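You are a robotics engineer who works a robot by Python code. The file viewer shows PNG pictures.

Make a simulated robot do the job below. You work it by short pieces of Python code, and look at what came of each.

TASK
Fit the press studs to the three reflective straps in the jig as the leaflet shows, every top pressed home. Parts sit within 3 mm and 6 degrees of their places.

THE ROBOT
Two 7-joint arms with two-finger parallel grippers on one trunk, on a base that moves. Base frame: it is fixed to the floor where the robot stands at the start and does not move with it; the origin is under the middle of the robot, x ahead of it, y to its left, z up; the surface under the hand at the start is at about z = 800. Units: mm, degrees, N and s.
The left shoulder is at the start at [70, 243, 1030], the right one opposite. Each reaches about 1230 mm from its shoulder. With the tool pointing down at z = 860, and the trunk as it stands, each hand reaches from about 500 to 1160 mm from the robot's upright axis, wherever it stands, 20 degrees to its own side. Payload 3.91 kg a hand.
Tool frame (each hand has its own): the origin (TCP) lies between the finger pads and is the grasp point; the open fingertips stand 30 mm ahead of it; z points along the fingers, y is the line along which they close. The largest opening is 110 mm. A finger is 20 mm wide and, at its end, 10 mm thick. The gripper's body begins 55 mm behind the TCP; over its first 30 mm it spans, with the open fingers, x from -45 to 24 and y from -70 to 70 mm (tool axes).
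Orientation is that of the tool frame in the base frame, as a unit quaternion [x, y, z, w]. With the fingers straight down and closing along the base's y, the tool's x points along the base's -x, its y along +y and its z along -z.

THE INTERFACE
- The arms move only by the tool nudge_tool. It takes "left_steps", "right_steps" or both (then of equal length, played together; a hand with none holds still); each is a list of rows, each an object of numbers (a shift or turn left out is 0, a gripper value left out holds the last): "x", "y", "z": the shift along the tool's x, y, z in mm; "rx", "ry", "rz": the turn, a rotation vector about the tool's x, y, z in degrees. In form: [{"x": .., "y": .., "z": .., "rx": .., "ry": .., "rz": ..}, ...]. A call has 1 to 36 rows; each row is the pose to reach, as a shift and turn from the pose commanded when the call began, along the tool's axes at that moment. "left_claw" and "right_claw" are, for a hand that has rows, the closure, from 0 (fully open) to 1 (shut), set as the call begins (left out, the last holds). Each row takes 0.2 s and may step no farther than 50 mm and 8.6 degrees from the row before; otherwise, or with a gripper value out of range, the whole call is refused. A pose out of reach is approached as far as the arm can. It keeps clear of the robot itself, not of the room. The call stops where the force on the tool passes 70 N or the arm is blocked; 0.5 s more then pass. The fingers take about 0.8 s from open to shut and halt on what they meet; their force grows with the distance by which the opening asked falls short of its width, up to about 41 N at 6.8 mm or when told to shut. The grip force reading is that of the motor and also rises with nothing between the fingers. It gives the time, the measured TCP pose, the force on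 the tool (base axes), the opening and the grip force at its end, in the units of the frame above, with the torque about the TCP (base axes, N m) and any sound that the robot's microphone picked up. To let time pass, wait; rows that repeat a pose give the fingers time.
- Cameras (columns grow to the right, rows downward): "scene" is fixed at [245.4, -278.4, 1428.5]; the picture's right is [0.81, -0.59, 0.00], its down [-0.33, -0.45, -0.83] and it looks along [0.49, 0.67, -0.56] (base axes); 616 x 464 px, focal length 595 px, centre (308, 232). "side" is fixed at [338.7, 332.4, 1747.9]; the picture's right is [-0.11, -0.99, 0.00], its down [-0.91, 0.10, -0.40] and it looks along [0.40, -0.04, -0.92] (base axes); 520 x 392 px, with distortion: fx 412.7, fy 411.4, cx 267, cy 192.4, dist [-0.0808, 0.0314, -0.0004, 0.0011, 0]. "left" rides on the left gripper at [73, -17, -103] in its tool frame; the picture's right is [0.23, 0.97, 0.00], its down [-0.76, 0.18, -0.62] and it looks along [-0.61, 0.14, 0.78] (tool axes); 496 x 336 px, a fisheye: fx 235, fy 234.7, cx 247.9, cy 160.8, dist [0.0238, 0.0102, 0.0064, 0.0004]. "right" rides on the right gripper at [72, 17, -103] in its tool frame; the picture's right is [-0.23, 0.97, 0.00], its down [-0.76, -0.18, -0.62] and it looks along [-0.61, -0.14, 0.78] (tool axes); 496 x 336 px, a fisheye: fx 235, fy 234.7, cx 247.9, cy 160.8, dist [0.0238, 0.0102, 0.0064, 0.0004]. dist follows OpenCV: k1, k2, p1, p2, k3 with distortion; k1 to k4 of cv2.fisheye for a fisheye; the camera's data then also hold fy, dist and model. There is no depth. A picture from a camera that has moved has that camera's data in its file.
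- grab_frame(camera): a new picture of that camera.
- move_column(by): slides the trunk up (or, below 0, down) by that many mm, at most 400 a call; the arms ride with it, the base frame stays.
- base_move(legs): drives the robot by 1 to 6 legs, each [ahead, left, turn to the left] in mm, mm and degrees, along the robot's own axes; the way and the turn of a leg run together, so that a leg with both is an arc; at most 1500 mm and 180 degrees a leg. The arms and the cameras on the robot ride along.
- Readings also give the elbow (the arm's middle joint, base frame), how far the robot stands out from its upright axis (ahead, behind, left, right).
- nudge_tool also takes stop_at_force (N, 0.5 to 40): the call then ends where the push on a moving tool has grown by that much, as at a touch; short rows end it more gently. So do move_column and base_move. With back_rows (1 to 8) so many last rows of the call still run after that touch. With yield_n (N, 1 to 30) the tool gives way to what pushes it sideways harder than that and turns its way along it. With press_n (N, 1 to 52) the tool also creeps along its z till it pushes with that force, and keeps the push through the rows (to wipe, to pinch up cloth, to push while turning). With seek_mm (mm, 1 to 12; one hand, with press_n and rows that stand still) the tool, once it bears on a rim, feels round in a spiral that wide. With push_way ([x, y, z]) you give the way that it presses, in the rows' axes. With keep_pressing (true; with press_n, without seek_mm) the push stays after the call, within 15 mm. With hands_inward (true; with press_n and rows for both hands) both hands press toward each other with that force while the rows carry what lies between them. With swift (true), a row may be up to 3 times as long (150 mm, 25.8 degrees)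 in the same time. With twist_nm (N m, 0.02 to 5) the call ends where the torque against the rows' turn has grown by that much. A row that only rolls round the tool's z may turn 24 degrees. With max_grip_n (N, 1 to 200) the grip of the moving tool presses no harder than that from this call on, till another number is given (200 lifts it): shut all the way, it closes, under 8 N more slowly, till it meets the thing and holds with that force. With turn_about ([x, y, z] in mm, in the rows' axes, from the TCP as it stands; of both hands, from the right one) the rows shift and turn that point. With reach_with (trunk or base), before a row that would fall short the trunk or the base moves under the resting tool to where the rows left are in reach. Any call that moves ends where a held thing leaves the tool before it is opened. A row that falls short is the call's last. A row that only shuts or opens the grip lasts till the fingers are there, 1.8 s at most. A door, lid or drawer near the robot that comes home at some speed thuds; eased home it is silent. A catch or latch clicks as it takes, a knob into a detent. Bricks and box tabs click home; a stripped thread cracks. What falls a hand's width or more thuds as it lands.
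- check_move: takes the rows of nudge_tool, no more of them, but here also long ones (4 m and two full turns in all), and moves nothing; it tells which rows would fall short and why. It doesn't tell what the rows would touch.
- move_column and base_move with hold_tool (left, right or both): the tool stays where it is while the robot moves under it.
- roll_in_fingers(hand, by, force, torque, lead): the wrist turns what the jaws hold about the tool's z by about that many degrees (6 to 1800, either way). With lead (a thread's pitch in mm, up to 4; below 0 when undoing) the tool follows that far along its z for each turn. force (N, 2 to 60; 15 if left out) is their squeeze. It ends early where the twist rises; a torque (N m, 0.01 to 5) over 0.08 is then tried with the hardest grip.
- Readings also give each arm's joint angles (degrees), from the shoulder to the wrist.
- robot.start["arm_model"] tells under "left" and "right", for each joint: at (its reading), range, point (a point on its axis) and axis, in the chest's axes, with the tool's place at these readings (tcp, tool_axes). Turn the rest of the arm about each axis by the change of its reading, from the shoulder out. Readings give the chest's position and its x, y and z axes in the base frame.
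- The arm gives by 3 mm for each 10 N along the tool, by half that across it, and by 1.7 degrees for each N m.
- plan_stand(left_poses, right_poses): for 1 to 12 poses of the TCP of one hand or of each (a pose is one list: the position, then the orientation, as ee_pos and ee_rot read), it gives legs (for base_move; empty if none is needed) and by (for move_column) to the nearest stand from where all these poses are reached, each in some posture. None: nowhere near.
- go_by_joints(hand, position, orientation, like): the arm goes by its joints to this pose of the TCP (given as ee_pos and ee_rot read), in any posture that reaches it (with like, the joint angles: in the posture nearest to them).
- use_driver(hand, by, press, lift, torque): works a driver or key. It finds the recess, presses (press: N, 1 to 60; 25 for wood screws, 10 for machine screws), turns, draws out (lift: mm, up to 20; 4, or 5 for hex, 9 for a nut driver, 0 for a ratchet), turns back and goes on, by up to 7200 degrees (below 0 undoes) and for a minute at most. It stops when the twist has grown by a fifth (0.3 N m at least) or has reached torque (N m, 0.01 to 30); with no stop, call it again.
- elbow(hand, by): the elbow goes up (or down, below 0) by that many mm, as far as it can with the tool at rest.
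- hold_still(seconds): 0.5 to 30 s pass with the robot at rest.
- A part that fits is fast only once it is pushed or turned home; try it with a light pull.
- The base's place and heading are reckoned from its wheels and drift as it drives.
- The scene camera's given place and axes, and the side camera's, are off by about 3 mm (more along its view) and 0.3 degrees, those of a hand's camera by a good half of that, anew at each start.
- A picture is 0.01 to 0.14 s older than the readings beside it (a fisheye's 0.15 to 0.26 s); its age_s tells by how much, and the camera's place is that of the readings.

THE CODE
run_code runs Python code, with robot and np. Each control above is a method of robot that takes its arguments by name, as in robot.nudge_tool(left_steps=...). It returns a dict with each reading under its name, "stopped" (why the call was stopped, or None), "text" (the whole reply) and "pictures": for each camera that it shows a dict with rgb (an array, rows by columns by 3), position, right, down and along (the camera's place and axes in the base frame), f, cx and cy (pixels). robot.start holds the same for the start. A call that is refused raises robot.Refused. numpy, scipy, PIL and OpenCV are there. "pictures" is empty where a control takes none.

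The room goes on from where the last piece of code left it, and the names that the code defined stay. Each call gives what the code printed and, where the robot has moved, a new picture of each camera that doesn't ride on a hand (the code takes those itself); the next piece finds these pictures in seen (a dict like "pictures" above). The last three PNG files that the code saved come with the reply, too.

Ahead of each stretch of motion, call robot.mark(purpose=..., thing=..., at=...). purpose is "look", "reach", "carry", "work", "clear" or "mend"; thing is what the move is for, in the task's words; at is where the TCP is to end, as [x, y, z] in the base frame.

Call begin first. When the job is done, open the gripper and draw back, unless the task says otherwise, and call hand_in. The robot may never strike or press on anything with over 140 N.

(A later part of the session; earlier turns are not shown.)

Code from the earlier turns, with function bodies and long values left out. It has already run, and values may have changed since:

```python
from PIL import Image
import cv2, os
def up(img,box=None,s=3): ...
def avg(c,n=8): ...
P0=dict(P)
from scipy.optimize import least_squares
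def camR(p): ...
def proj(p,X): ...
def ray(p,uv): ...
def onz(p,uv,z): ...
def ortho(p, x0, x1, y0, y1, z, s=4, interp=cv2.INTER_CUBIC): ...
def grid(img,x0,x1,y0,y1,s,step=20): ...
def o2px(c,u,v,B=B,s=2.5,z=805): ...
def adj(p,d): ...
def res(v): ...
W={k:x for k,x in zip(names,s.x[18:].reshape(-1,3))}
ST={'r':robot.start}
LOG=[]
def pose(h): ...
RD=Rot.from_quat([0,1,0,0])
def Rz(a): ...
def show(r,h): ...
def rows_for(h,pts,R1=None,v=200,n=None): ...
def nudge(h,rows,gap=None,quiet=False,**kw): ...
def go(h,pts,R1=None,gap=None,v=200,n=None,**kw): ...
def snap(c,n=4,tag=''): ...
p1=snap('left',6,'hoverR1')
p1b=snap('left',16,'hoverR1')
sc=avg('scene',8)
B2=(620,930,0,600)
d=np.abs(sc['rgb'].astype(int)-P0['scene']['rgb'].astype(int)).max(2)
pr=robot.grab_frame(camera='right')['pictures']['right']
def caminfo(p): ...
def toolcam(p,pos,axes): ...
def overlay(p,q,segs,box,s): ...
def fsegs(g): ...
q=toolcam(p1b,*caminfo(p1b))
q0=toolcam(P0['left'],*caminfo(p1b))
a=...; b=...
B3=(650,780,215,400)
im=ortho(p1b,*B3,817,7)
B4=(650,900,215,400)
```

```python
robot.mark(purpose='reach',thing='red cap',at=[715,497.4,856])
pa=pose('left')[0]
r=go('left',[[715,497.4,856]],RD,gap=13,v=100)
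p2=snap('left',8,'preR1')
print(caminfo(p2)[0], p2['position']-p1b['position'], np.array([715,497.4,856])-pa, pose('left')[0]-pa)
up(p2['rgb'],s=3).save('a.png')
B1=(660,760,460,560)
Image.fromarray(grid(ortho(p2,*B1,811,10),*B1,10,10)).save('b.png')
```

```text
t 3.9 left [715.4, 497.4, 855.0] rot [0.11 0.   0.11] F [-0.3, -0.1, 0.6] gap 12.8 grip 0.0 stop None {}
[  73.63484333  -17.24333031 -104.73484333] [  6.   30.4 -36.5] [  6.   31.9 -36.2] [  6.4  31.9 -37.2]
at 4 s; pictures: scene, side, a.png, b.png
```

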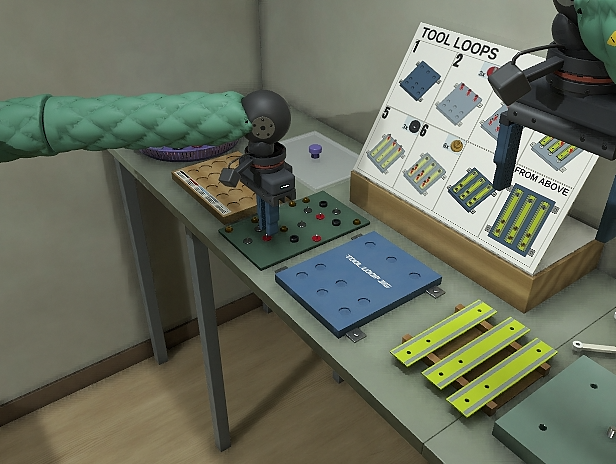

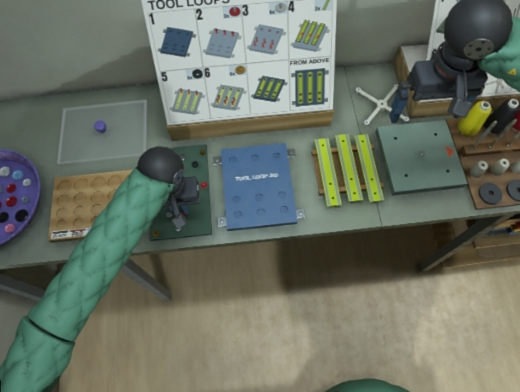

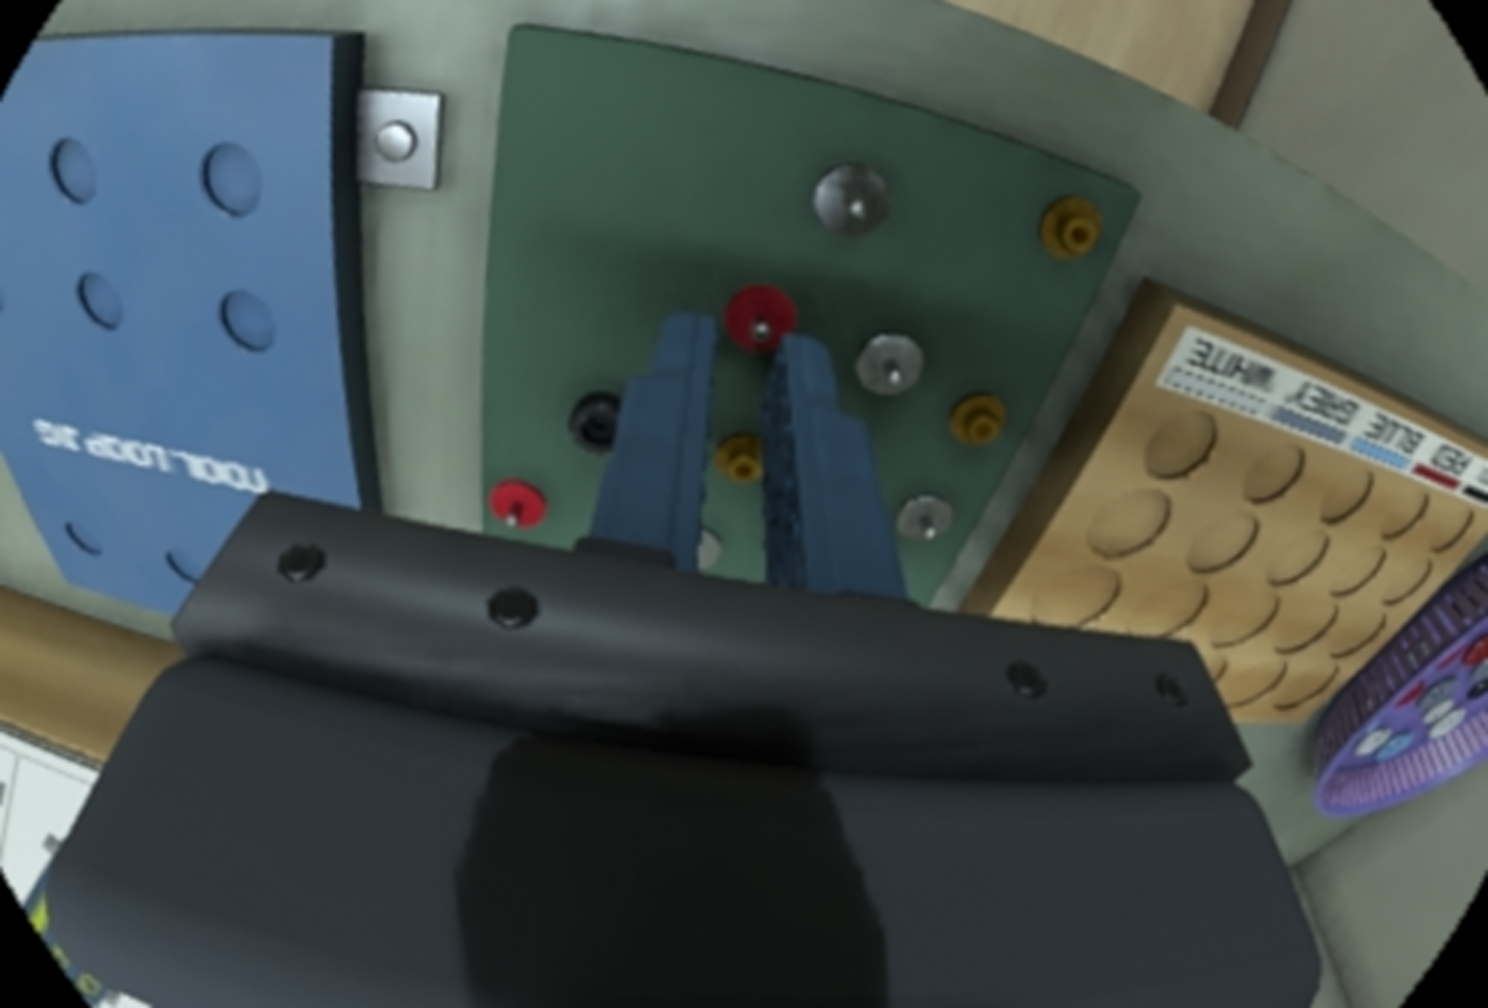

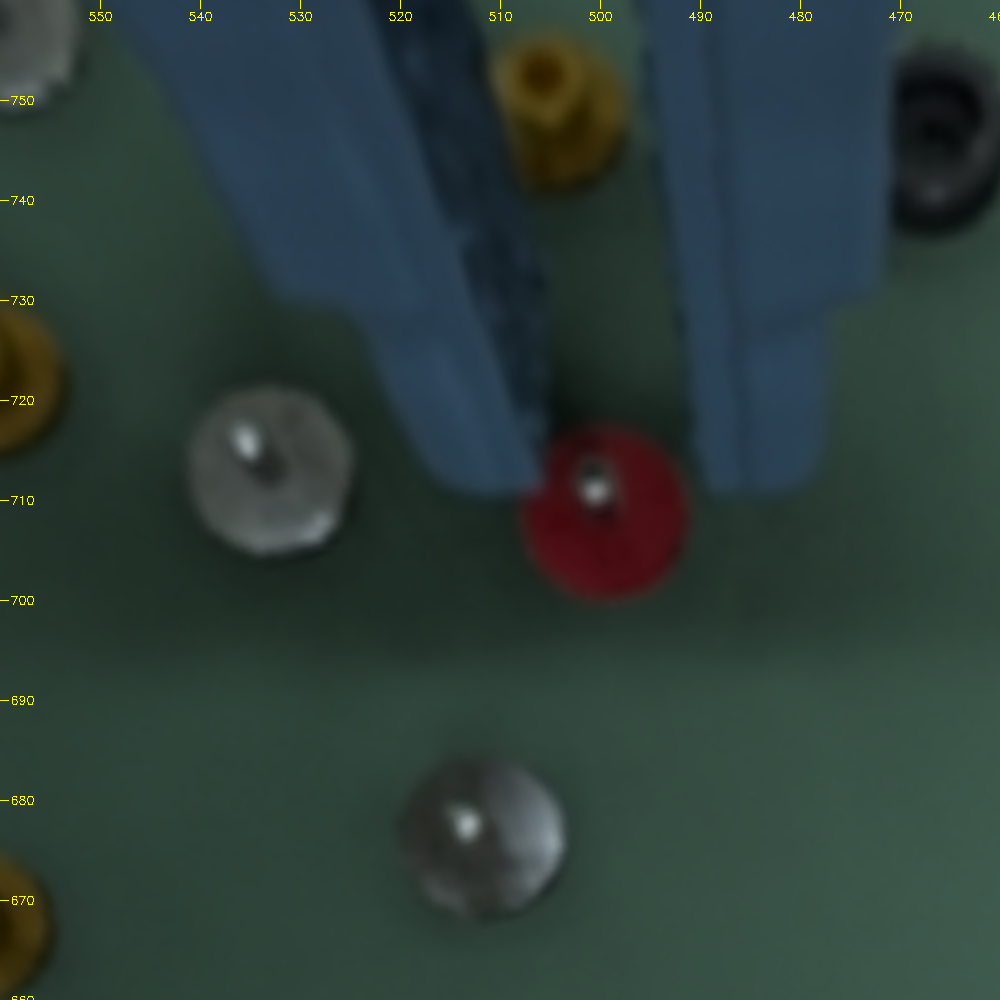

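```python
from scipy import ndimage as ndi
from scipy.special import erf
def cam_of(p): return p.get('fit',p)
def sample(p,uv,order=3):
    if '_f' not in p: p['_f']=[ndi.spline_filter(p['rgb'][...,i].astype(float)) for i in range(3)]
    return np.stack([ndi.map_coordinates(f,[uv[...,1],uv[...,0]],order=3,prefilter=False,mode='nearest') for f in p['_f']],-1)
TC={'left':(np.array([73.0,-16.3,-104.3]),caminfo(p1b)[1])}
def handmask(p,grow=2):
    h=p.get('cam','left'); H,Wd=p['rgb'].shape[:2]; m=np.zeros((H,Wd),np.uint8)
    if h not in('left','right'): return m>0
    q=toolcam(p,*TC[h]); g=p['gap']
    for sg in(-1,1):
        for z0,z1,t,w in[(30.5,0,11,10.5),(4,-56,18.5,11.5)]:
            pts=[[x,sg*y,z] for x in(-w,w) for y in(g/2,g/2+t) for z in np.linspace(z0,z1,5)]
            cv2.fillConvexPoly(m,cv2.convexHull(np.round(proj(q,pts)).astype(np.int32)),1)
    body=np.array([[0,335],[14,285],[56,220],[56,205],[88,162],[200,178],[310,199],[398,212],[420,255],[420,262],[442,320],[442,335]])
    if h=='right': body[:,0]=495-body[:,0]
    cv2.fillPoly(m,[body.astype(np.int32)],1)
    vv,uu=np.mgrid[:H,:Wd]; m[np.hypot(uu-p['cx'],vv-p['cy'])>268]=1
    return cv2.dilate(m,np.ones((2*grow+1,)*2,np.uint8))>0
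def patchfit(p,c,z,model,R,cam=None,free=(),par=None,mask=True,inner=0,dbg=False,sig=1.0):
    # model(d,o,c,par)-> list of soft masks; d rays, o camera place
    cam=cam or cam_of(p); par=dict(par or {}); c=np.array(c[:2],float)
    if '_m' not in p: p['_m']=handmask(p)
    H,Wd=p['rgb'].shape[:2]; SS=3
    for it in range(2):
        th=np.linspace(0,2*np.pi,24); uv=proj(cam,np.c_[c[0]+R*np.cos(th),c[1]+R*np.sin(th),th*0+z])
        u0,v0=np.maximum(np.floor(uv.min(0)).astype(int)-4,0); u1,v1=np.minimum(np.ceil(uv.max(0)).astype(int)+5,[Wd,H])
        if u1-u0<6 or v1-v0<6: return None
        us=u0+(np.arange((u1-u0)*SS)+.5)/SS-.5; vs=v0+(np.arange((v1-v0)*SS)+.5)/SS-.5
        U,V=np.meshgrid(us,vs); d=ray(cam,np.c_[U.ravel(),V.ravel()]).reshape(*U.shape,3); o=cam['position']
        dd=d[1::SS,1::SS]; xy=o[:2]+dd[...,:2]*((z-o[2])/dd[...,2])[...,None]-c
        rr=np.linalg.norm(xy,axis=-1); w=(rr<R)&(rr>=inner); full=w.sum()
        if mask is True: w&=~p['_m'][v0:v1,u0:u1]
        elif mask is not False: w&=~mask[v0:v1,u0:u1]
        if w.sum()<20: return None
        I=p['rgb'][v0:v1,u0:u1].astype(float)[w]
        def f(v,ret=False):
            pp=dict(par); pp.update({k:v[2+i] for i,k in enumerate(free)})
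            Ms=[ndi.gaussian_filter(m,sig*SS)[1::SS,1::SS][w] for m in model(d,o,v[:2],pp)]
            A=np.stack([np.ones(w.sum()),xy[w][:,0]/R,xy[w][:,1]/R]+Ms,1)
            co=np.linalg.solve(A.T@A+1e-4*np.eye(A.shape[1]),A.T@I); e=A@co-I
            return (A@co) if ret else e.ravel()
        s=least_squares(f,np.r_[c,[par[k] for k in free]],diff_step=None,x_scale=1.0,loss='soft_l1',f_scale=6,max_nfev=25,jac='2-point')
        cn=s.x[:2]; par.update({k:s.x[2+i] for i,k in enumerate(free)}); mv=np.linalg.norm(cn-c); c=cn
        if mv<.4: break
    out=dict(c=c,par=par,rms=float(np.sqrt(np.mean(s.fun**2))),vis=w.sum()/max(full,1),uv=proj(cam,[c[0],c[1],z])[0])
    if dbg:
        a=p['rgb'][v0:v1,u0:u1].copy(); b=a.copy()*0; b[w]=np.clip(f(s.x,True),0,255); out['img']=np.hstack([a,b])
    return out
def soft(sd,w=.15): return .5*(1+np.tanh(sd/w))
def pl(d,o,z): return o[:2]+d[...,:2]*((z-o[2])/d[...,2])[...,None]
def cyl(d,o,c,z0,z1,r):
    a=pl(d,o,z0)-c; b=pl(d,o,z1)-c; e=b-a; t=np.clip(-(a*e).sum(-1)/np.maximum((e*e).sum(-1),1e-9),0,1)
    return soft(r-np.linalg.norm(a+e*t[...,None],axis=-1))
def circ(d,o,c,z,r): return soft(r-np.linalg.norm(pl(d,o,z)-c,axis=-1))
def m_pocket(d,o,c,P):
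    top=circ(d,o,c,P['z'],P['r']); fl=circ(d,o,c,P['z']-P['dep'],P['r'])
    xy=pl(d,o,P['z']-P['dep'])-c; rr=np.linalg.norm(xy,axis=-1)/P['r']; wall=top*(1-fl)
    return [wall,top*fl,top*fl*rr**4,wall*xy[...,0]/10,wall*xy[...,1]/10]
def m_disc(d,o,c,P):
    m=cyl(d,o,c,P['z']-P['t']/2,P['z']+P['t']/2,P['r']); xy=(pl(d,o,P['z'])-c)/P['r']; x,y=xy[...,0],xy[...,1]
    rr=np.hypot(x,y)
    return [m,m*x,m*y,m*x*y,m*(x*x-y*y),(1-m)*np.exp(-np.maximum(rr-1,0)*4)]
def tile(ims,s=6,wmax=1500):
    rows=[];cur=[];wd=0
    for im in ims:
        im=cv2.resize(im,None,fx=s,fy=s,interpolation=cv2.INTER_CUBIC)
        if wd+im.shape[1]>wmax and cur: rows.append(cur);cur=[];wd=0
        cur.append(im);wd+=im.shape[1]+4
    rows.append(cur); Ht=sum(max(i.shape[0] for i in r)+4 for r in rows); O=np.zeros((Ht,wmax,3),np.uint8); y=0
    for r in rows:
        x=0
        for i in r: O[y:y+i.shape[0],x:x+i.shape[1]]=i[:,:wmax-x]; x+=i.shape[1]+4
        y+=max(i.shape[0] for i in r)+4
    return Image.fromarray(O)
import time; t0=time.time()
W['R1']=np.array([710,498,810.]); ims=[]
for p in(p1b,p2):
    print(p['tag'])
    for k in['pA0','pB0','pC0','pA1','pB1','pC1']:
        o=patchfit(p,W[k][:2]-[2,0],817,m_pocket,14,par=dict(z=817,r=9.5,dep=3),free=('r','dep'),dbg=True)
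        if o: print(k,np.round(o['c'],2),{a:round(b,2) for a,b in o['par'].items()},round(o['rms'],1),round(o['vis'],2)); ims.append(o['img'])
    for k in['R1','S1','S2','S3','G1','G2','K1']:
        o=patchfit(p,W[k][:2]+[0,1.5],809,m_disc,13,par=dict(z=809,r=8.7,t=2),free=('r',),inner=5.5,dbg=True)
        if o: print(k,np.round(o['c'],2),{a:round(b,2) for a,b in o['par'].items()},round(o['rms'],1),round(o['vis'],2)); ims.append(o['img'])
print(time.time()-t0)
tile(ims,4).save('a.png')
```

```text
hoverR1
pA0 [692.26 362.58] {'z': 817, 'r': np.float64(8.87), 'dep': np.float64(0.33)} 3.4 1.0
pB0 [692.21 306.45] {'z': 817, 'r': np.float64(9.13), 'dep': np.float64(1.58)} 3.1 1.0
pC0 [692.27 250.88] {'z': 817, 'r': np.float64(8.62), 'dep': np.float64(0.34)} 3.1 1.0
pA1 [731.09 362.4 ] {'z': 817, 'r': np.float64(8.85), 'dep': np.float64(0.58)} 3.3 1.0
pB1 [731.25 306.38] {'z': 817, 'r': np.float64(9.11), 'dep': np.float64(1.69)} 2.9 1.0
pC1 [731.3  250.82] {'z': 817, 'r': np.float64(9.01), 'dep': np.float64(1.19)} 2.8 1.0
R1 [710.75 497.6 ] {'z': 809, 'r': np.float64(8.31), 't': 2} 2.7 0.88
S1 [676.91 511.03] {'z': 809, 'r': np.float64(8.43), 't': 2} 6.5 1.0
S2 [715.16 532.9 ] {'z': 809, 'r': np.float64(8.4), 't': 2} 6.0 1.0
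S3 [762.   562.04] {'z': 809, 'r': np.float64(7.82), 't': 2} 7.8 0.92
G1 [666.97 563.83] {'z': 809, 'r': np.float64(8.04), 't': 2} 2.7 1.0
G2 [724.93 562.1 ] {'z': 809, 'r': np.float64(8.01), 't': 2} 3.0 1.0
K1 [748.89 463.21] {'z': 809, 'r': np.float64(8.71), 't': 2} 4.1 0.62
preR1
pA0 [107.73 126.14] {'z': 817, 'r': np.float64(23.72), 'dep': np.float64(508.98)} 0.8 1.0
pA1 [693.07 577.09] {'z': 817, 'r': np.float64(29.82), 'dep': np.float64(843.23)} 0.7 1.0
R1 [709.57 499.82] {'z': 809, 'r': np.float64(8.24), 't': 2} 2.8 0.68
S1 [677.03 511.12] {'z': 809, 'r': np.float64(6.85), 't': 2} 4.3 1.0
S2 [714.04 533.72] {'z': 809, 'r': np.float64(8.19), 't': 2} 5.8 0.89
S3 [761.73 560.99] {'z': 809, 'r': np.float64(10.27), 't': 2} 4.9 0.47
G1 [667.54 563.38] {'z': 809, 'r': np.float64(7.65), 't': 2} 3.0 1.0
G2 [722.98 561.98] {'z': 809, 'r': np.float64(7.77), 't': 2} 3.6 1.0
K1 [746.82 466.97] {'z': 809, 'r': np.float64(8.47), 't': 2} 4.5 0.33
20.631042003631592
at 4 s; pictures: a.png
```

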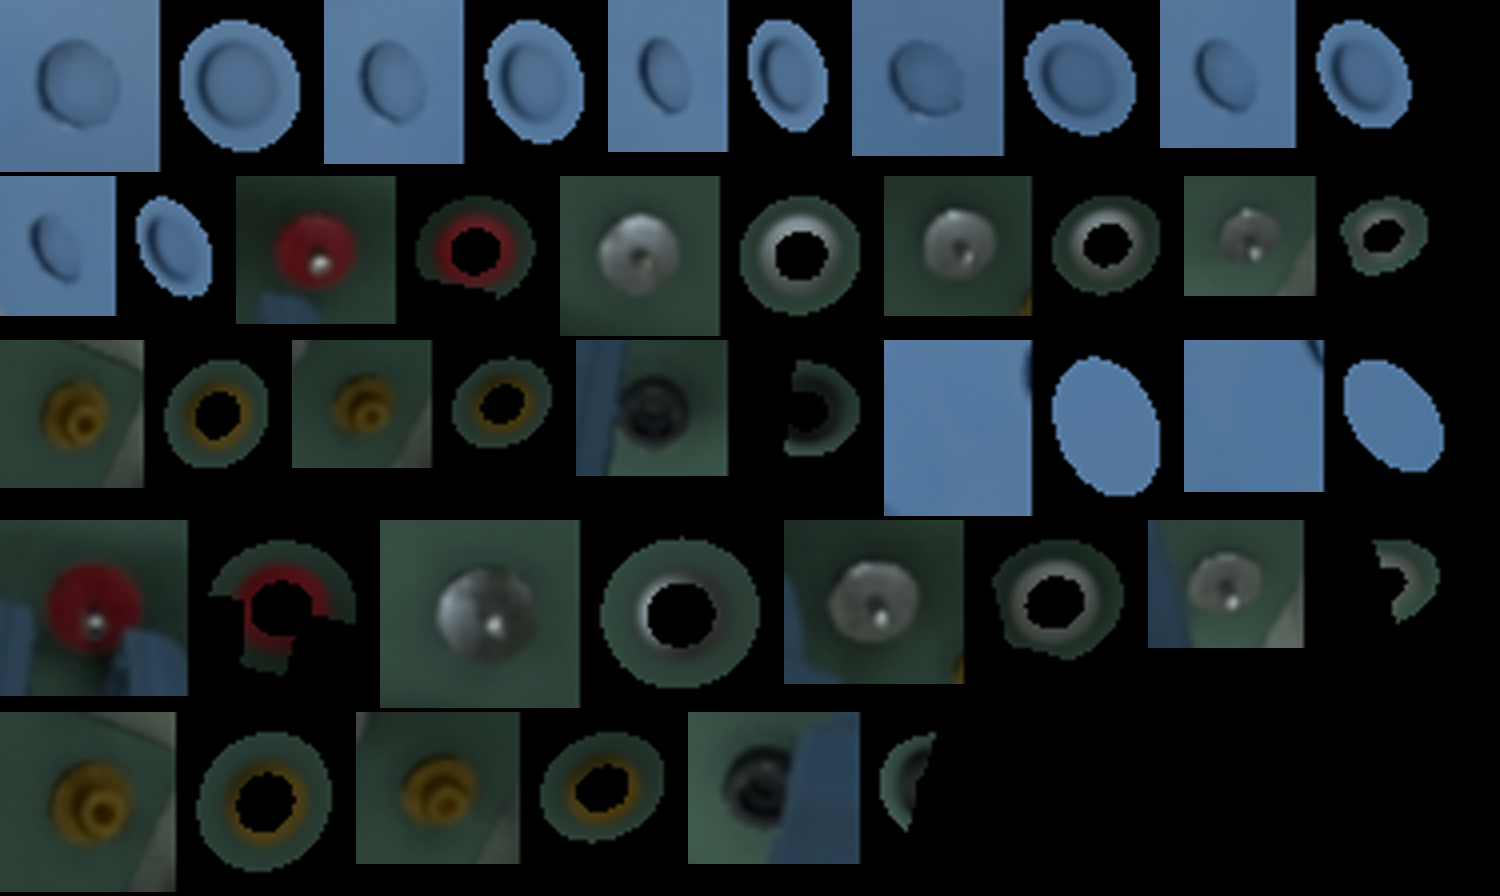

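```python
B3=(640,860,260,590)
a=grid(ortho(p1b,*B3,812,3.2),*B3,3.2,10); b=grid(ortho(p2,*B3,812,3.2),*B3,3.2,10)
Image.fromarray(np.vstack([a,b])).save('a.png')
p2b=snap('left',8,'preR1')
print(p2['position'],p2b['position'],p2['along'],p2b['along'],p1b['along'])
print(np.abs(p2b['rgb'].astype(int)-p2['rgb']).max(), np.abs(p1b['rgb'].astype(int)-p1['rgb']).max())
```

```text
[641.8 479.8 959.7] [641.8 479.8 959.7] [ 0.6051  0.1439 -0.783 ] [ 0.6051  0.1439 -0.783 ] [ 0.6058  0.1406 -0.7831]
7 11
at 4 s; pictures: a.png
```

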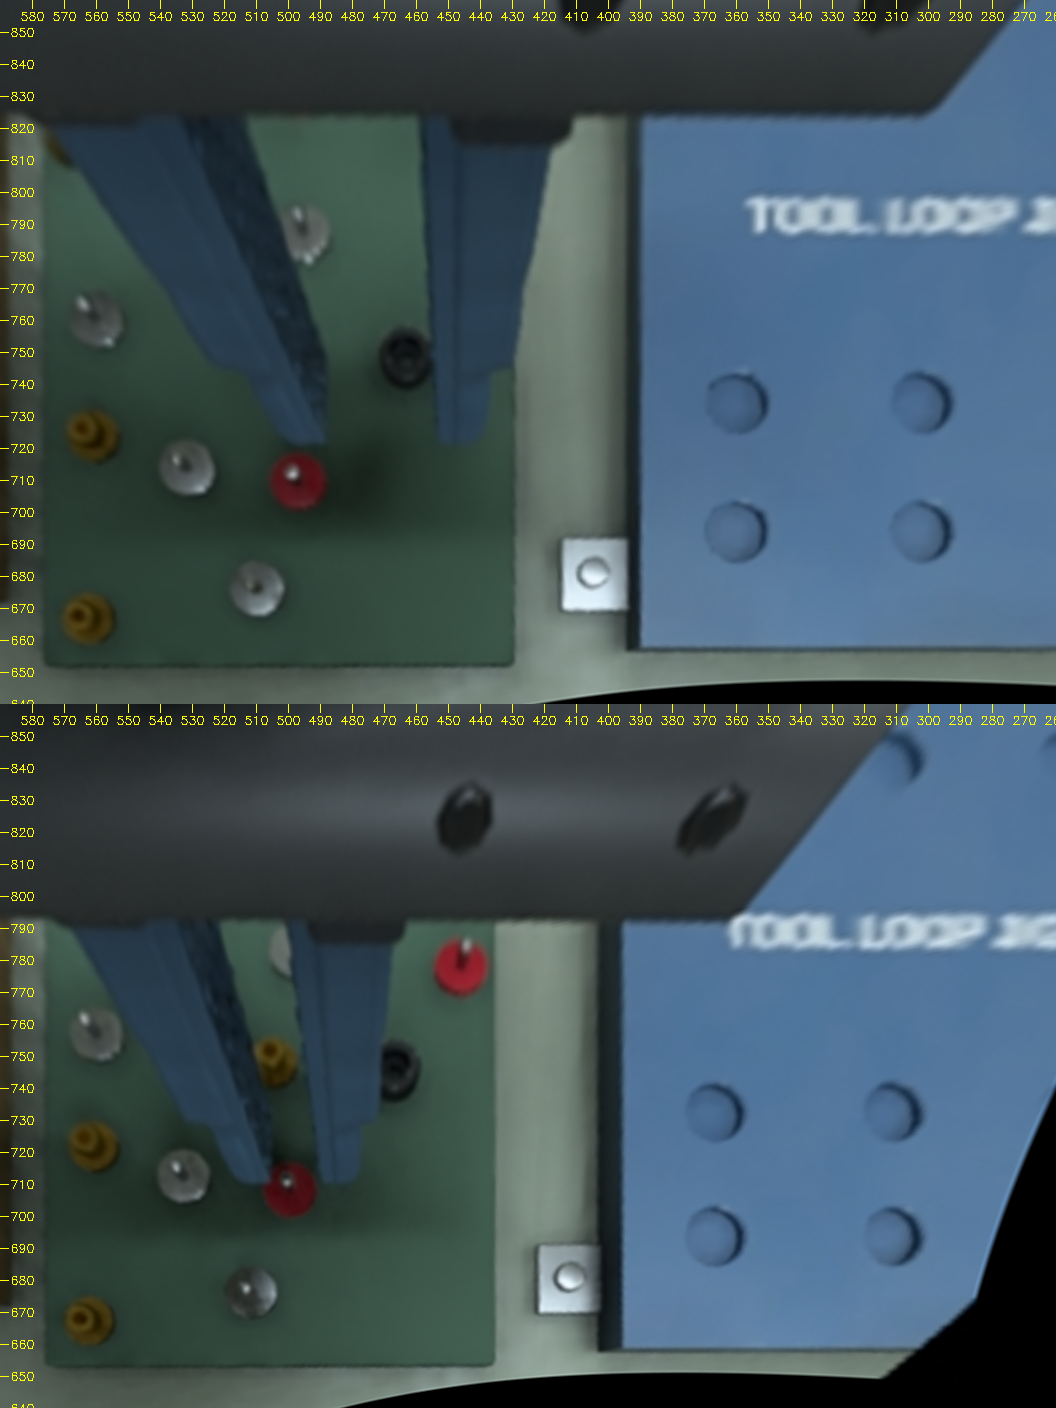

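```python
def hold(s=.5,h='left',quiet=False):
    r=robot.hold_still(seconds=s); ST['r']=r; LOG.append(r)
    if not quiet: show(r,h)
    return r
hold()
p3=snap('left',8,'preR1b')
print(p3['position'],p3['along'],p3['age_s'],caminfo(p3)[0])
a=grid(ortho(p1b,*B3,812,3.2),*B3,3.2,10); b=grid(ortho(p3,*B3,812,3.2),*B3,3.2,10)
Image.fromarray(np.vstack([a,b])).save('a.png')
print(np.abs(p3['rgb'].astype(int)-p2['rgb']).max())
```

```text
t 4.4 left [714.2, 498.4, 855.7] rot [0.23 0.   0.  ] F [0.1, 0.4, -0.3] gap 12.8 grip 0.1 stop None {}
[641.8 480.8 958.4] [ 0.607   0.145  -0.7814] 0.202 [  72.4         -17.18906084 -102.76957812]
180
at 4 s; pictures: scene, side, a.png
```

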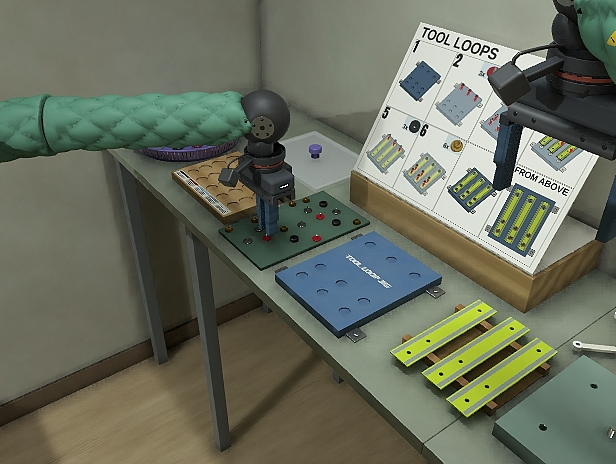

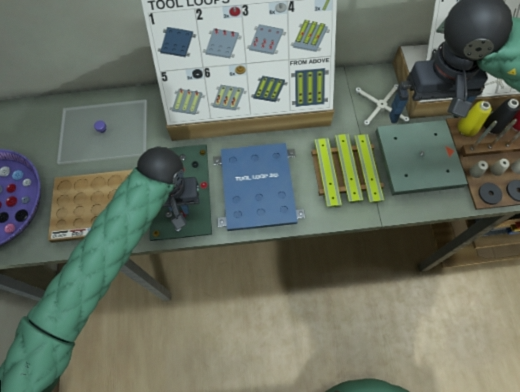

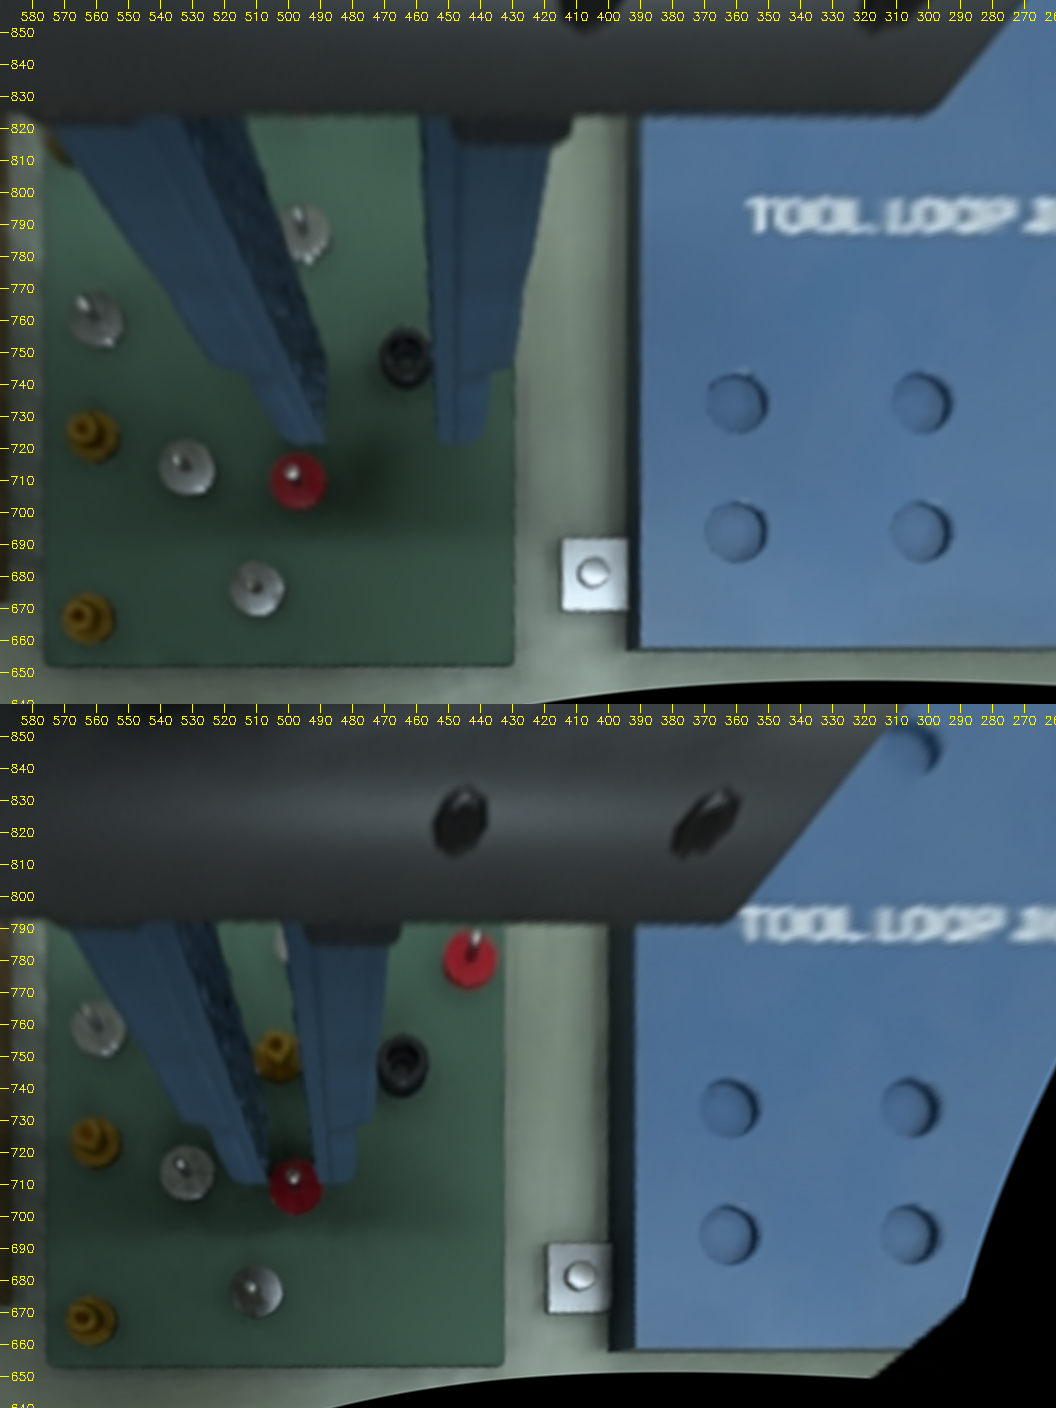

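```python
def edgepts(p,A,Bb,n=40,half=4,cam=None,feat=None):
    # sub-pixel edge points near the 3D segment A-B
    cam=cam or cam_of(p)
    if '_m' not in p: p['_m']=handmask(p)
    X=np.linspace(A,Bb,n); uv=proj(cam,X); t=proj(cam,X+(np.array(Bb)-A)*1e-3)-uv; t/=np.linalg.norm(t,axis=1)[:,None]; nn=np.c_[-t[:,1],t[:,0]]
    s=np.arange(-half,half+.01,.1); out=[]; H,Wd=p['rgb'].shape[:2]
    for i in range(n):
        L=uv[i]+s[:,None]*nn[i]
        if L.min()<2 or L[:,0].max()>Wd-3 or L[:,1].max()>H-3: continue
        if p['_m'][np.round(L[:,1]).astype(int),np.round(L[:,0]).astype(int)].any(): continue
        I=sum(sample(p,L+k*t[i]) for k in(-1,0,1))/3
        g=np.gradient(I,axis=0); g=np.linalg.norm(g,axis=1) if feat is None else np.abs(g@np.array(feat))
        j=np.argmax(g)
        if j<3 or j>len(s)-4: continue
        lo=g>g[j]*.7; a=j;b=j
        while a>0 and lo[a-1]: a-=1
        while b<len(s)-1 and lo[b+1]: b+=1
        w=g[a:b+1]-g[j]*.7; out.append(uv[i]+nn[i]*(s[a:b+1]@w/w.sum()))
    return np.array(out).reshape(-1,2)
ims=[]
for sg in(.6,.75,.9):
  for k in['pA0','pB0','pA1','pB1']:
    o=patchfit(p3,W[k][:2]-[1,-1],813.5,m_pocket,14,par=dict(z=813.5,r=9.5,dep=2.5),free=('r',),dbg=True,sig=sg)
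    if o: print(sg,k,np.round(o['c'],2),round(o['par']['r'],2),round(o['rms'],2),round(o['vis'],2)); ims.append(o['img'])
for k in['R1','S1','S2','G1','G2','K1']:
    o=patchfit(p3,W[k][:2]+[0,1.5],807,m_disc,13,par=dict(z=807,r=8.7,t=2),free=('r',),inner=5.5,dbg=True,sig=.75)
    if o: print(k,np.round(o['c'],2),round(o['par']['r'],2),round(o['rms'],1),round(o['vis'],2)); ims.append(o['img'])
tile(ims,4).save('a.png')
# finger edges in tool frame
for p in(p1b,p3):
    q=toolcam(p,*TC['left']); g=p['gap']; pp=dict(p); pp['_m']=np.zeros(p['rgb'].shape[:2],bool)
    for sg in(-1,1):
        e=edgepts(pp,[10,sg*(g/2+2),30],[10,sg*(g/2+7),30],6,3,q,feat=[0,-1,1]); X=onz(q,e,30)
        e2=edgepts(pp,[10,sg*(g/2+10),8],[10,sg*(g/2+10),22],6,4,q,feat=[0,-1,1]); d=ray(q,e2); Y=q['position']+d*((10-q['position'][0])/d[:,0])[:,None]
        print(g,sg,'tip x',np.round(X[:,0],2),'outer y',np.round(Y[:,1]-sg*g/2,2))
overlay(p3,toolcam(p3,*TC['left']),fsegs(12.8),np.array((200,85,300,175)),12).save('b.png')
```

```text
0.6 pA0 [693.56 363.47] 9.24 3.67 1.0
0.6 pB0 [693.7  307.51] 9.25 3.47 0.98
0.6 pA1 [732.56 363.43] 9.23 2.78 1.0
0.6 pB1 [732.89 307.44] 9.24 3.2 1.0
0.75 pA0 [693.58 363.46] 9.23 3.38 1.0
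0.75 pB0 [693.71 307.49] 9.24 3.14 0.98
0.75 pA1 [732.55 363.42] 9.23 2.45 1.0
0.75 pB1 [732.9  307.44] 9.24 2.9 1.0
0.9 pA0 [693.6  363.45] 9.23 3.35 1.0
0.9 pB0 [693.71 307.47] 9.23 3.18 0.98
0.9 pA1 [732.55 363.43] 9.22 2.48 1.0
0.9 pB1 [732.9  307.45] 9.23 2.98 1.0
R1 [711.36 498.05] 8.23 2.4 0.65
S1 [677.66 510.31] 7.61 3.7 1.0
S2 [715.86 533.32] 8.38 3.8 0.79
G1 [667.99 563.86] 7.84 3.1 1.0
G2 [725.33 562.52] 7.89 3.5 1.0
K1 [750.02 464.55] 9.4 4.7 0.5
24.0 -1 tip x [10.63 10.63 10.59 10.74 10.88 10.92] outer y [-11.91 -11.84 -11.85]
24.0 1 tip x [10.42 10.45 10.56 10.67 10.74 10.51] outer y [9.51 9.71 9.67 9.86 9.88 9.97]
12.8 -1 tip x [10.23 10.41 10.63 10.88 10.9  10.91] outer y []
12.8 1 tip x [10.53 10.62 10.84 10.8  10.8  10.71] outer y [ 9.81  9.84 10.04 10.14 10.17 10.23]
at 4 s; pictures: a.png, b.png
```

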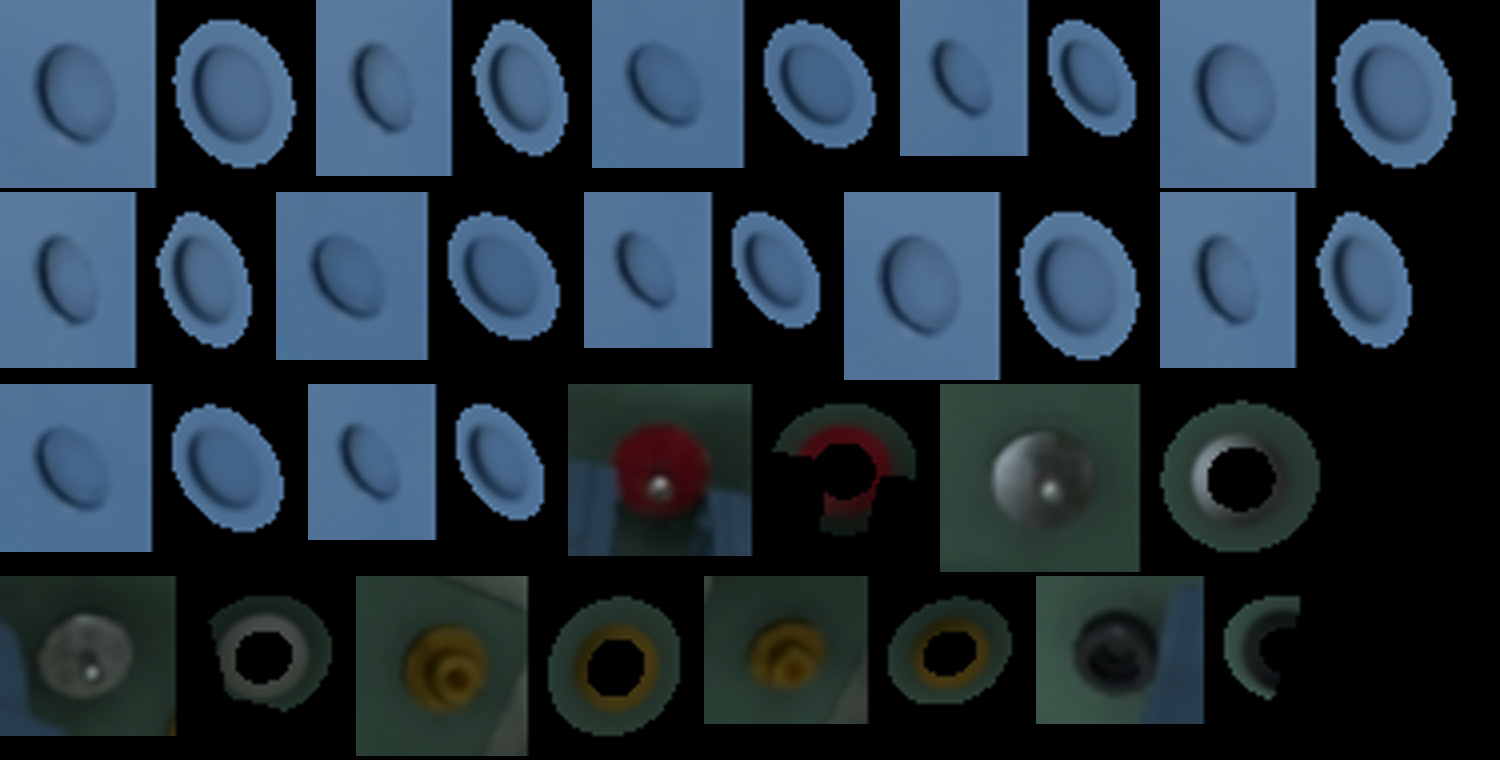

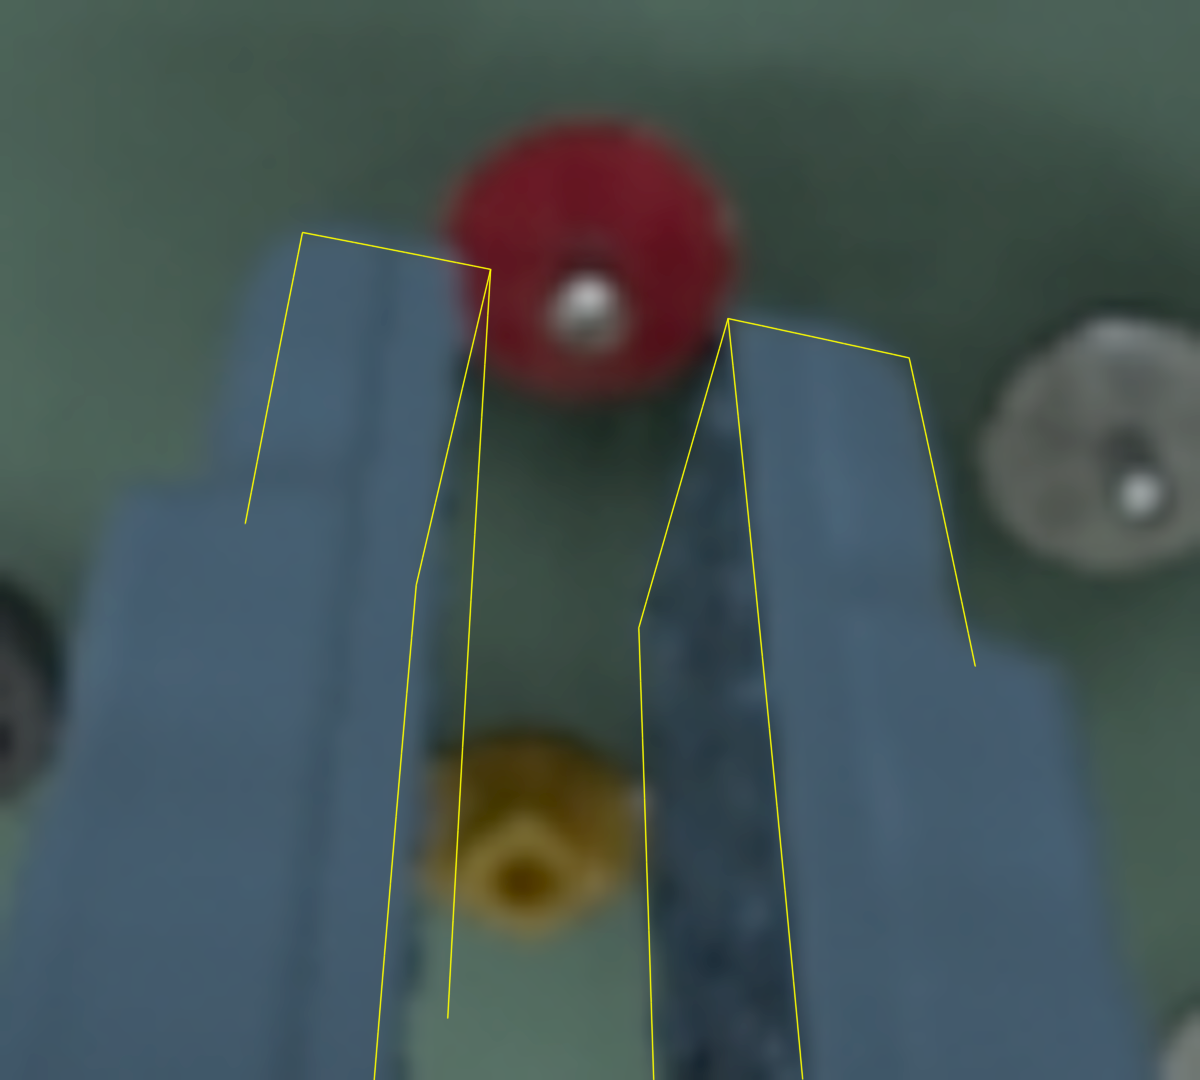

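```python
ax=np.mean([camR(p) for p in(P0['left'],p1b,p2,p3)],0); print(ax)
axs=np.mean([caminfo(p)[1] for p in(P0['left'],p1b,p2,p3)],0); U,_,Vt=np.linalg.svd(axs); axs=U@Vt; print(axs)
TC['left']=(np.array([72.5,-15.35,-104.0]),axs)
def bdelta(d): return dict(x=float(-d[0]),y=float(d[1]),z=float(-d[2]))
robot.mark(purpose='reach',thing='red cap',at=[716.3,499.3,838])
rows=[bdelta([1.0,1.0,-3]),bdelta([1.5,1.4,-7]),bdelta([1.5,1.4,-11]),bdelta([1.5,1.4,-13.5])]+[bdelta([1.5,1.4,-14.5-.8*i]) for i in range(10)]
r=nudge('left',rows,gap=9.5,stop_at_force=2.5)
print(r['text'])
p4=snap('left',8,'touchR1'); print(p4['position'])
up(p4['rgb'],(180,60,330,175),9).save('a.png')
```

```text
[[-0.22731455  0.97381703  0.00164441]
 [ 0.76231912  0.17689282  0.62255459]
 [ 0.60596734  0.14276878 -0.7825705 ]]
[[ 2.26340797e-01  9.74047942e-01 -6.70700071e-04]
 [-7.62496731e-01  1.76753813e-01 -6.22379968e-01]
 [-6.06109378e-01  1.41381385e-01  7.82714971e-01]]
t 6.4 left [715.3, 499.4, 839.9] rot [0.11 0.   0.  ] F [-0.7, 1.6, 2.5] gap 9.9 grip 0.2 stop stopped in row 7 (left hand): the force on the tool changed by as much as was asked; the commanded pose now lies on the row's line, as far along as the tool got {}
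time_s: 6.4
left_ee_pos: [715.3, 499.4, 839.9]
left_ee_rot: [0.0, 1.0, 0.001, 0.0]
left_wrist_force: [-0.7, 1.6, 2.5]
left_ft_torque: [0.01, 0.0, 0.0]
left_finger_gap: 9.9
left_grasp_force: 0.2
left_joint angles: [91.0, 71.9, -90.7, 106.1, 89.8, -90.0, 34.2]
left_elbow: [274.1, 745.9, 1036.8]
right_ee_pos: [739.8, -5.9, 1139.2]
right_ee_rot: [-0.001, 1.0, -0.001, -0.001]
right_wrist_force: [-0.9, 0.5, 0.0]
right_ft_torque: [0.01, 0.01, 0.01]
right_finger_gap: 110.1
right_grasp_force: 0.0
right_joint angles: [97.8, 24.1, -67.0, 94.6, -80.3, 115.1, -105.9]
right_elbow: [571.4, -431.2, 1119.0]
left joints allow a turn about the tool's z of: [200.0, -130.0]
trunk travel left (down, up): [-480.0, 460.0]
robot x, y, heading: [-0.1, 0.6, 0.2]
stands out: [797.0, 270.0, 831.0, 520.0]
chest position: [9.3, 2.2, 1034.2]
chest axes: [[1.0, 0.0, -0.0093], [0.0, 1.0, -0.0032], [0.0093, 0.0032, 1.0]]
stopped in row 7 (left hand): the force on the tool changed by as much as was asked; the commanded pose now lies on the row's line, as far along as the tool got
[642.9 481.4 944.6]
at 6 s; pictures: scene, side, a.png
```

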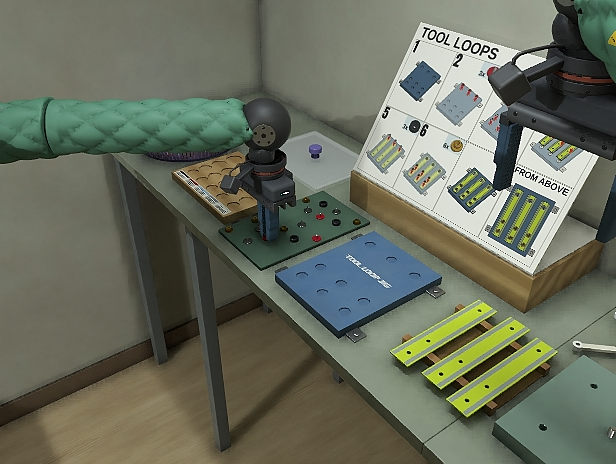

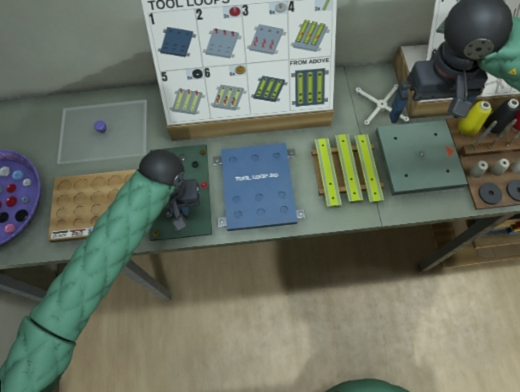

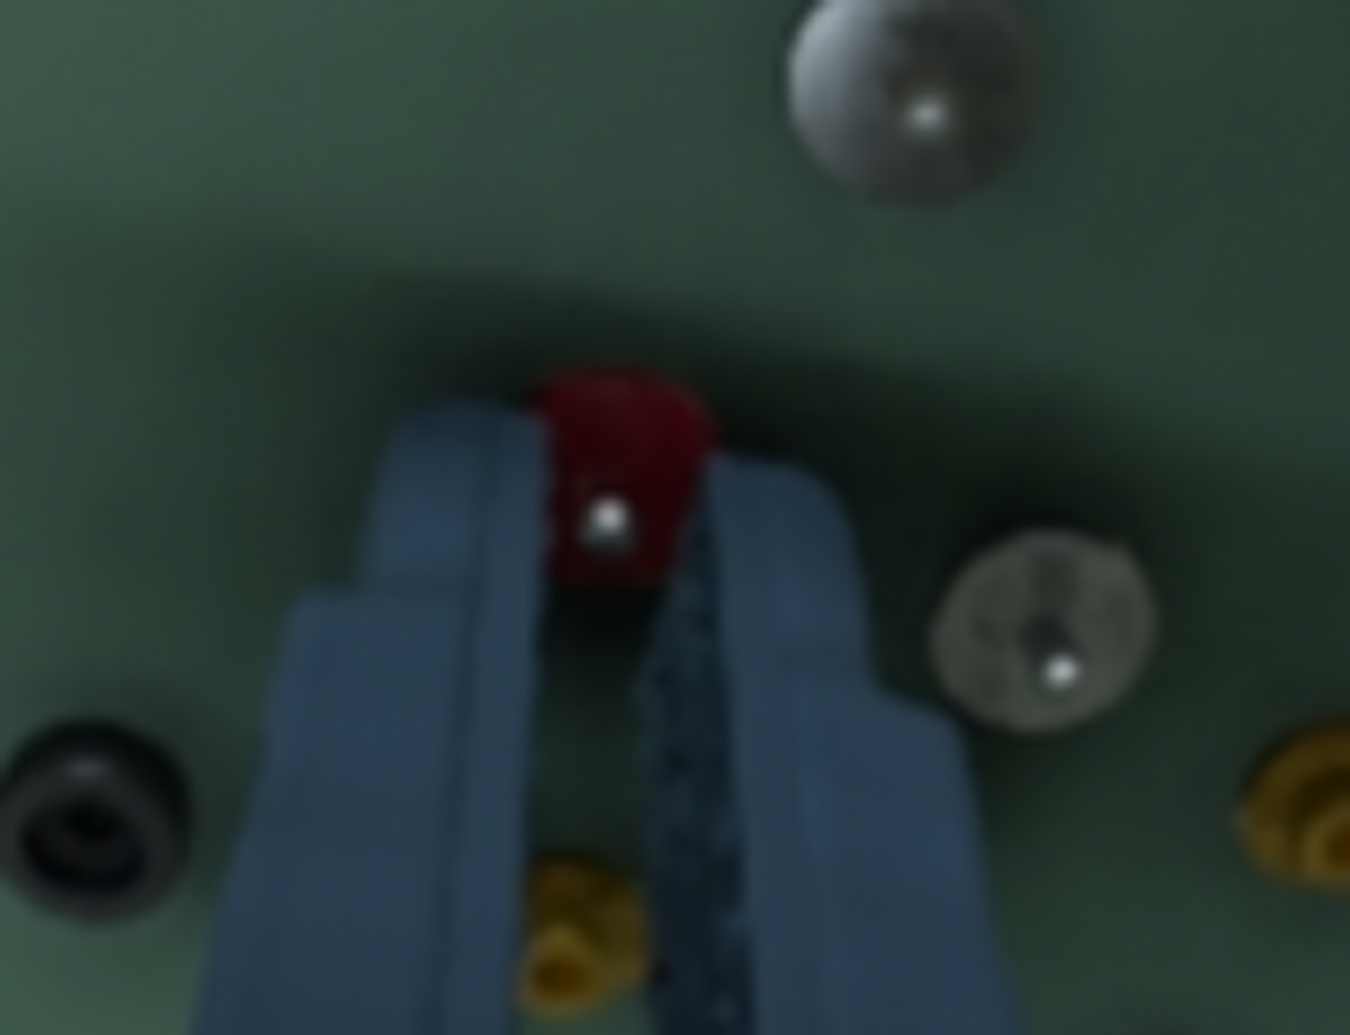

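```python
def rows_rel(pts,v=200,n=None,yaw=0,settle=0,R0=RD):
    pts=np.array([[0,0,0]]+[np.array(p,float) for p in pts]); Q=pts
    for it in range(3):
        if len(Q)>2:
            N=[Q[0]]
            for i in range(1,len(Q)-1):
                a,b,c=Q[i-1],Q[i],Q[i+1]
                la,lc=np.linalg.norm(a-b),np.linalg.norm(c-b); d=min(la*.3,lc*.3,25)
                N+= [b+(a-b)/max(la,1e-6)*d, b+(c-b)/max(lc,1e-6)*d]
            N.append(Q[-1]); Q=np.array(N)
    L=np.r_[0,np.cumsum(np.linalg.norm(np.diff(Q,axis=0),axis=1))]
    if n is None: n=int(max(2,np.ceil(L[-1]*1.57/(v*.2)),np.ceil(abs(yaw)*1.57/7.5)))
    u=(1-np.cos(np.pi*np.arange(1,n+1)/n))/2; rows=[]
    for t in u:
        p=np.array([np.interp(t*L[-1],L,Q[:,i]) for i in range(3)]); d=R0.inv().apply(p)
        rows.append(dict(x=float(d[0]),y=float(d[1]),z=float(d[2]),rz=float(-yaw*t)))
    return rows+[rows[-1]]*settle
robot.mark(purpose='reach',thing='red cap',at=[715.5,499.4,840.7])
r=nudge('left',[bdelta([0,0,.7])]*4,gap=0,max_grip_n=15)
pg=snap('left',6,'gripR1')
up(pg['rgb'],(180,60,330,175),6).save('b.png')
```

```text
t 7.9 left [715.4, 499.5, 840.0] rot [0.   0.23 0.  ] F [0.2, 0.3, 0.5] gap 3.0 grip 18.3 stop None {}
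at 8 s; pictures: scene, side, b.png
```

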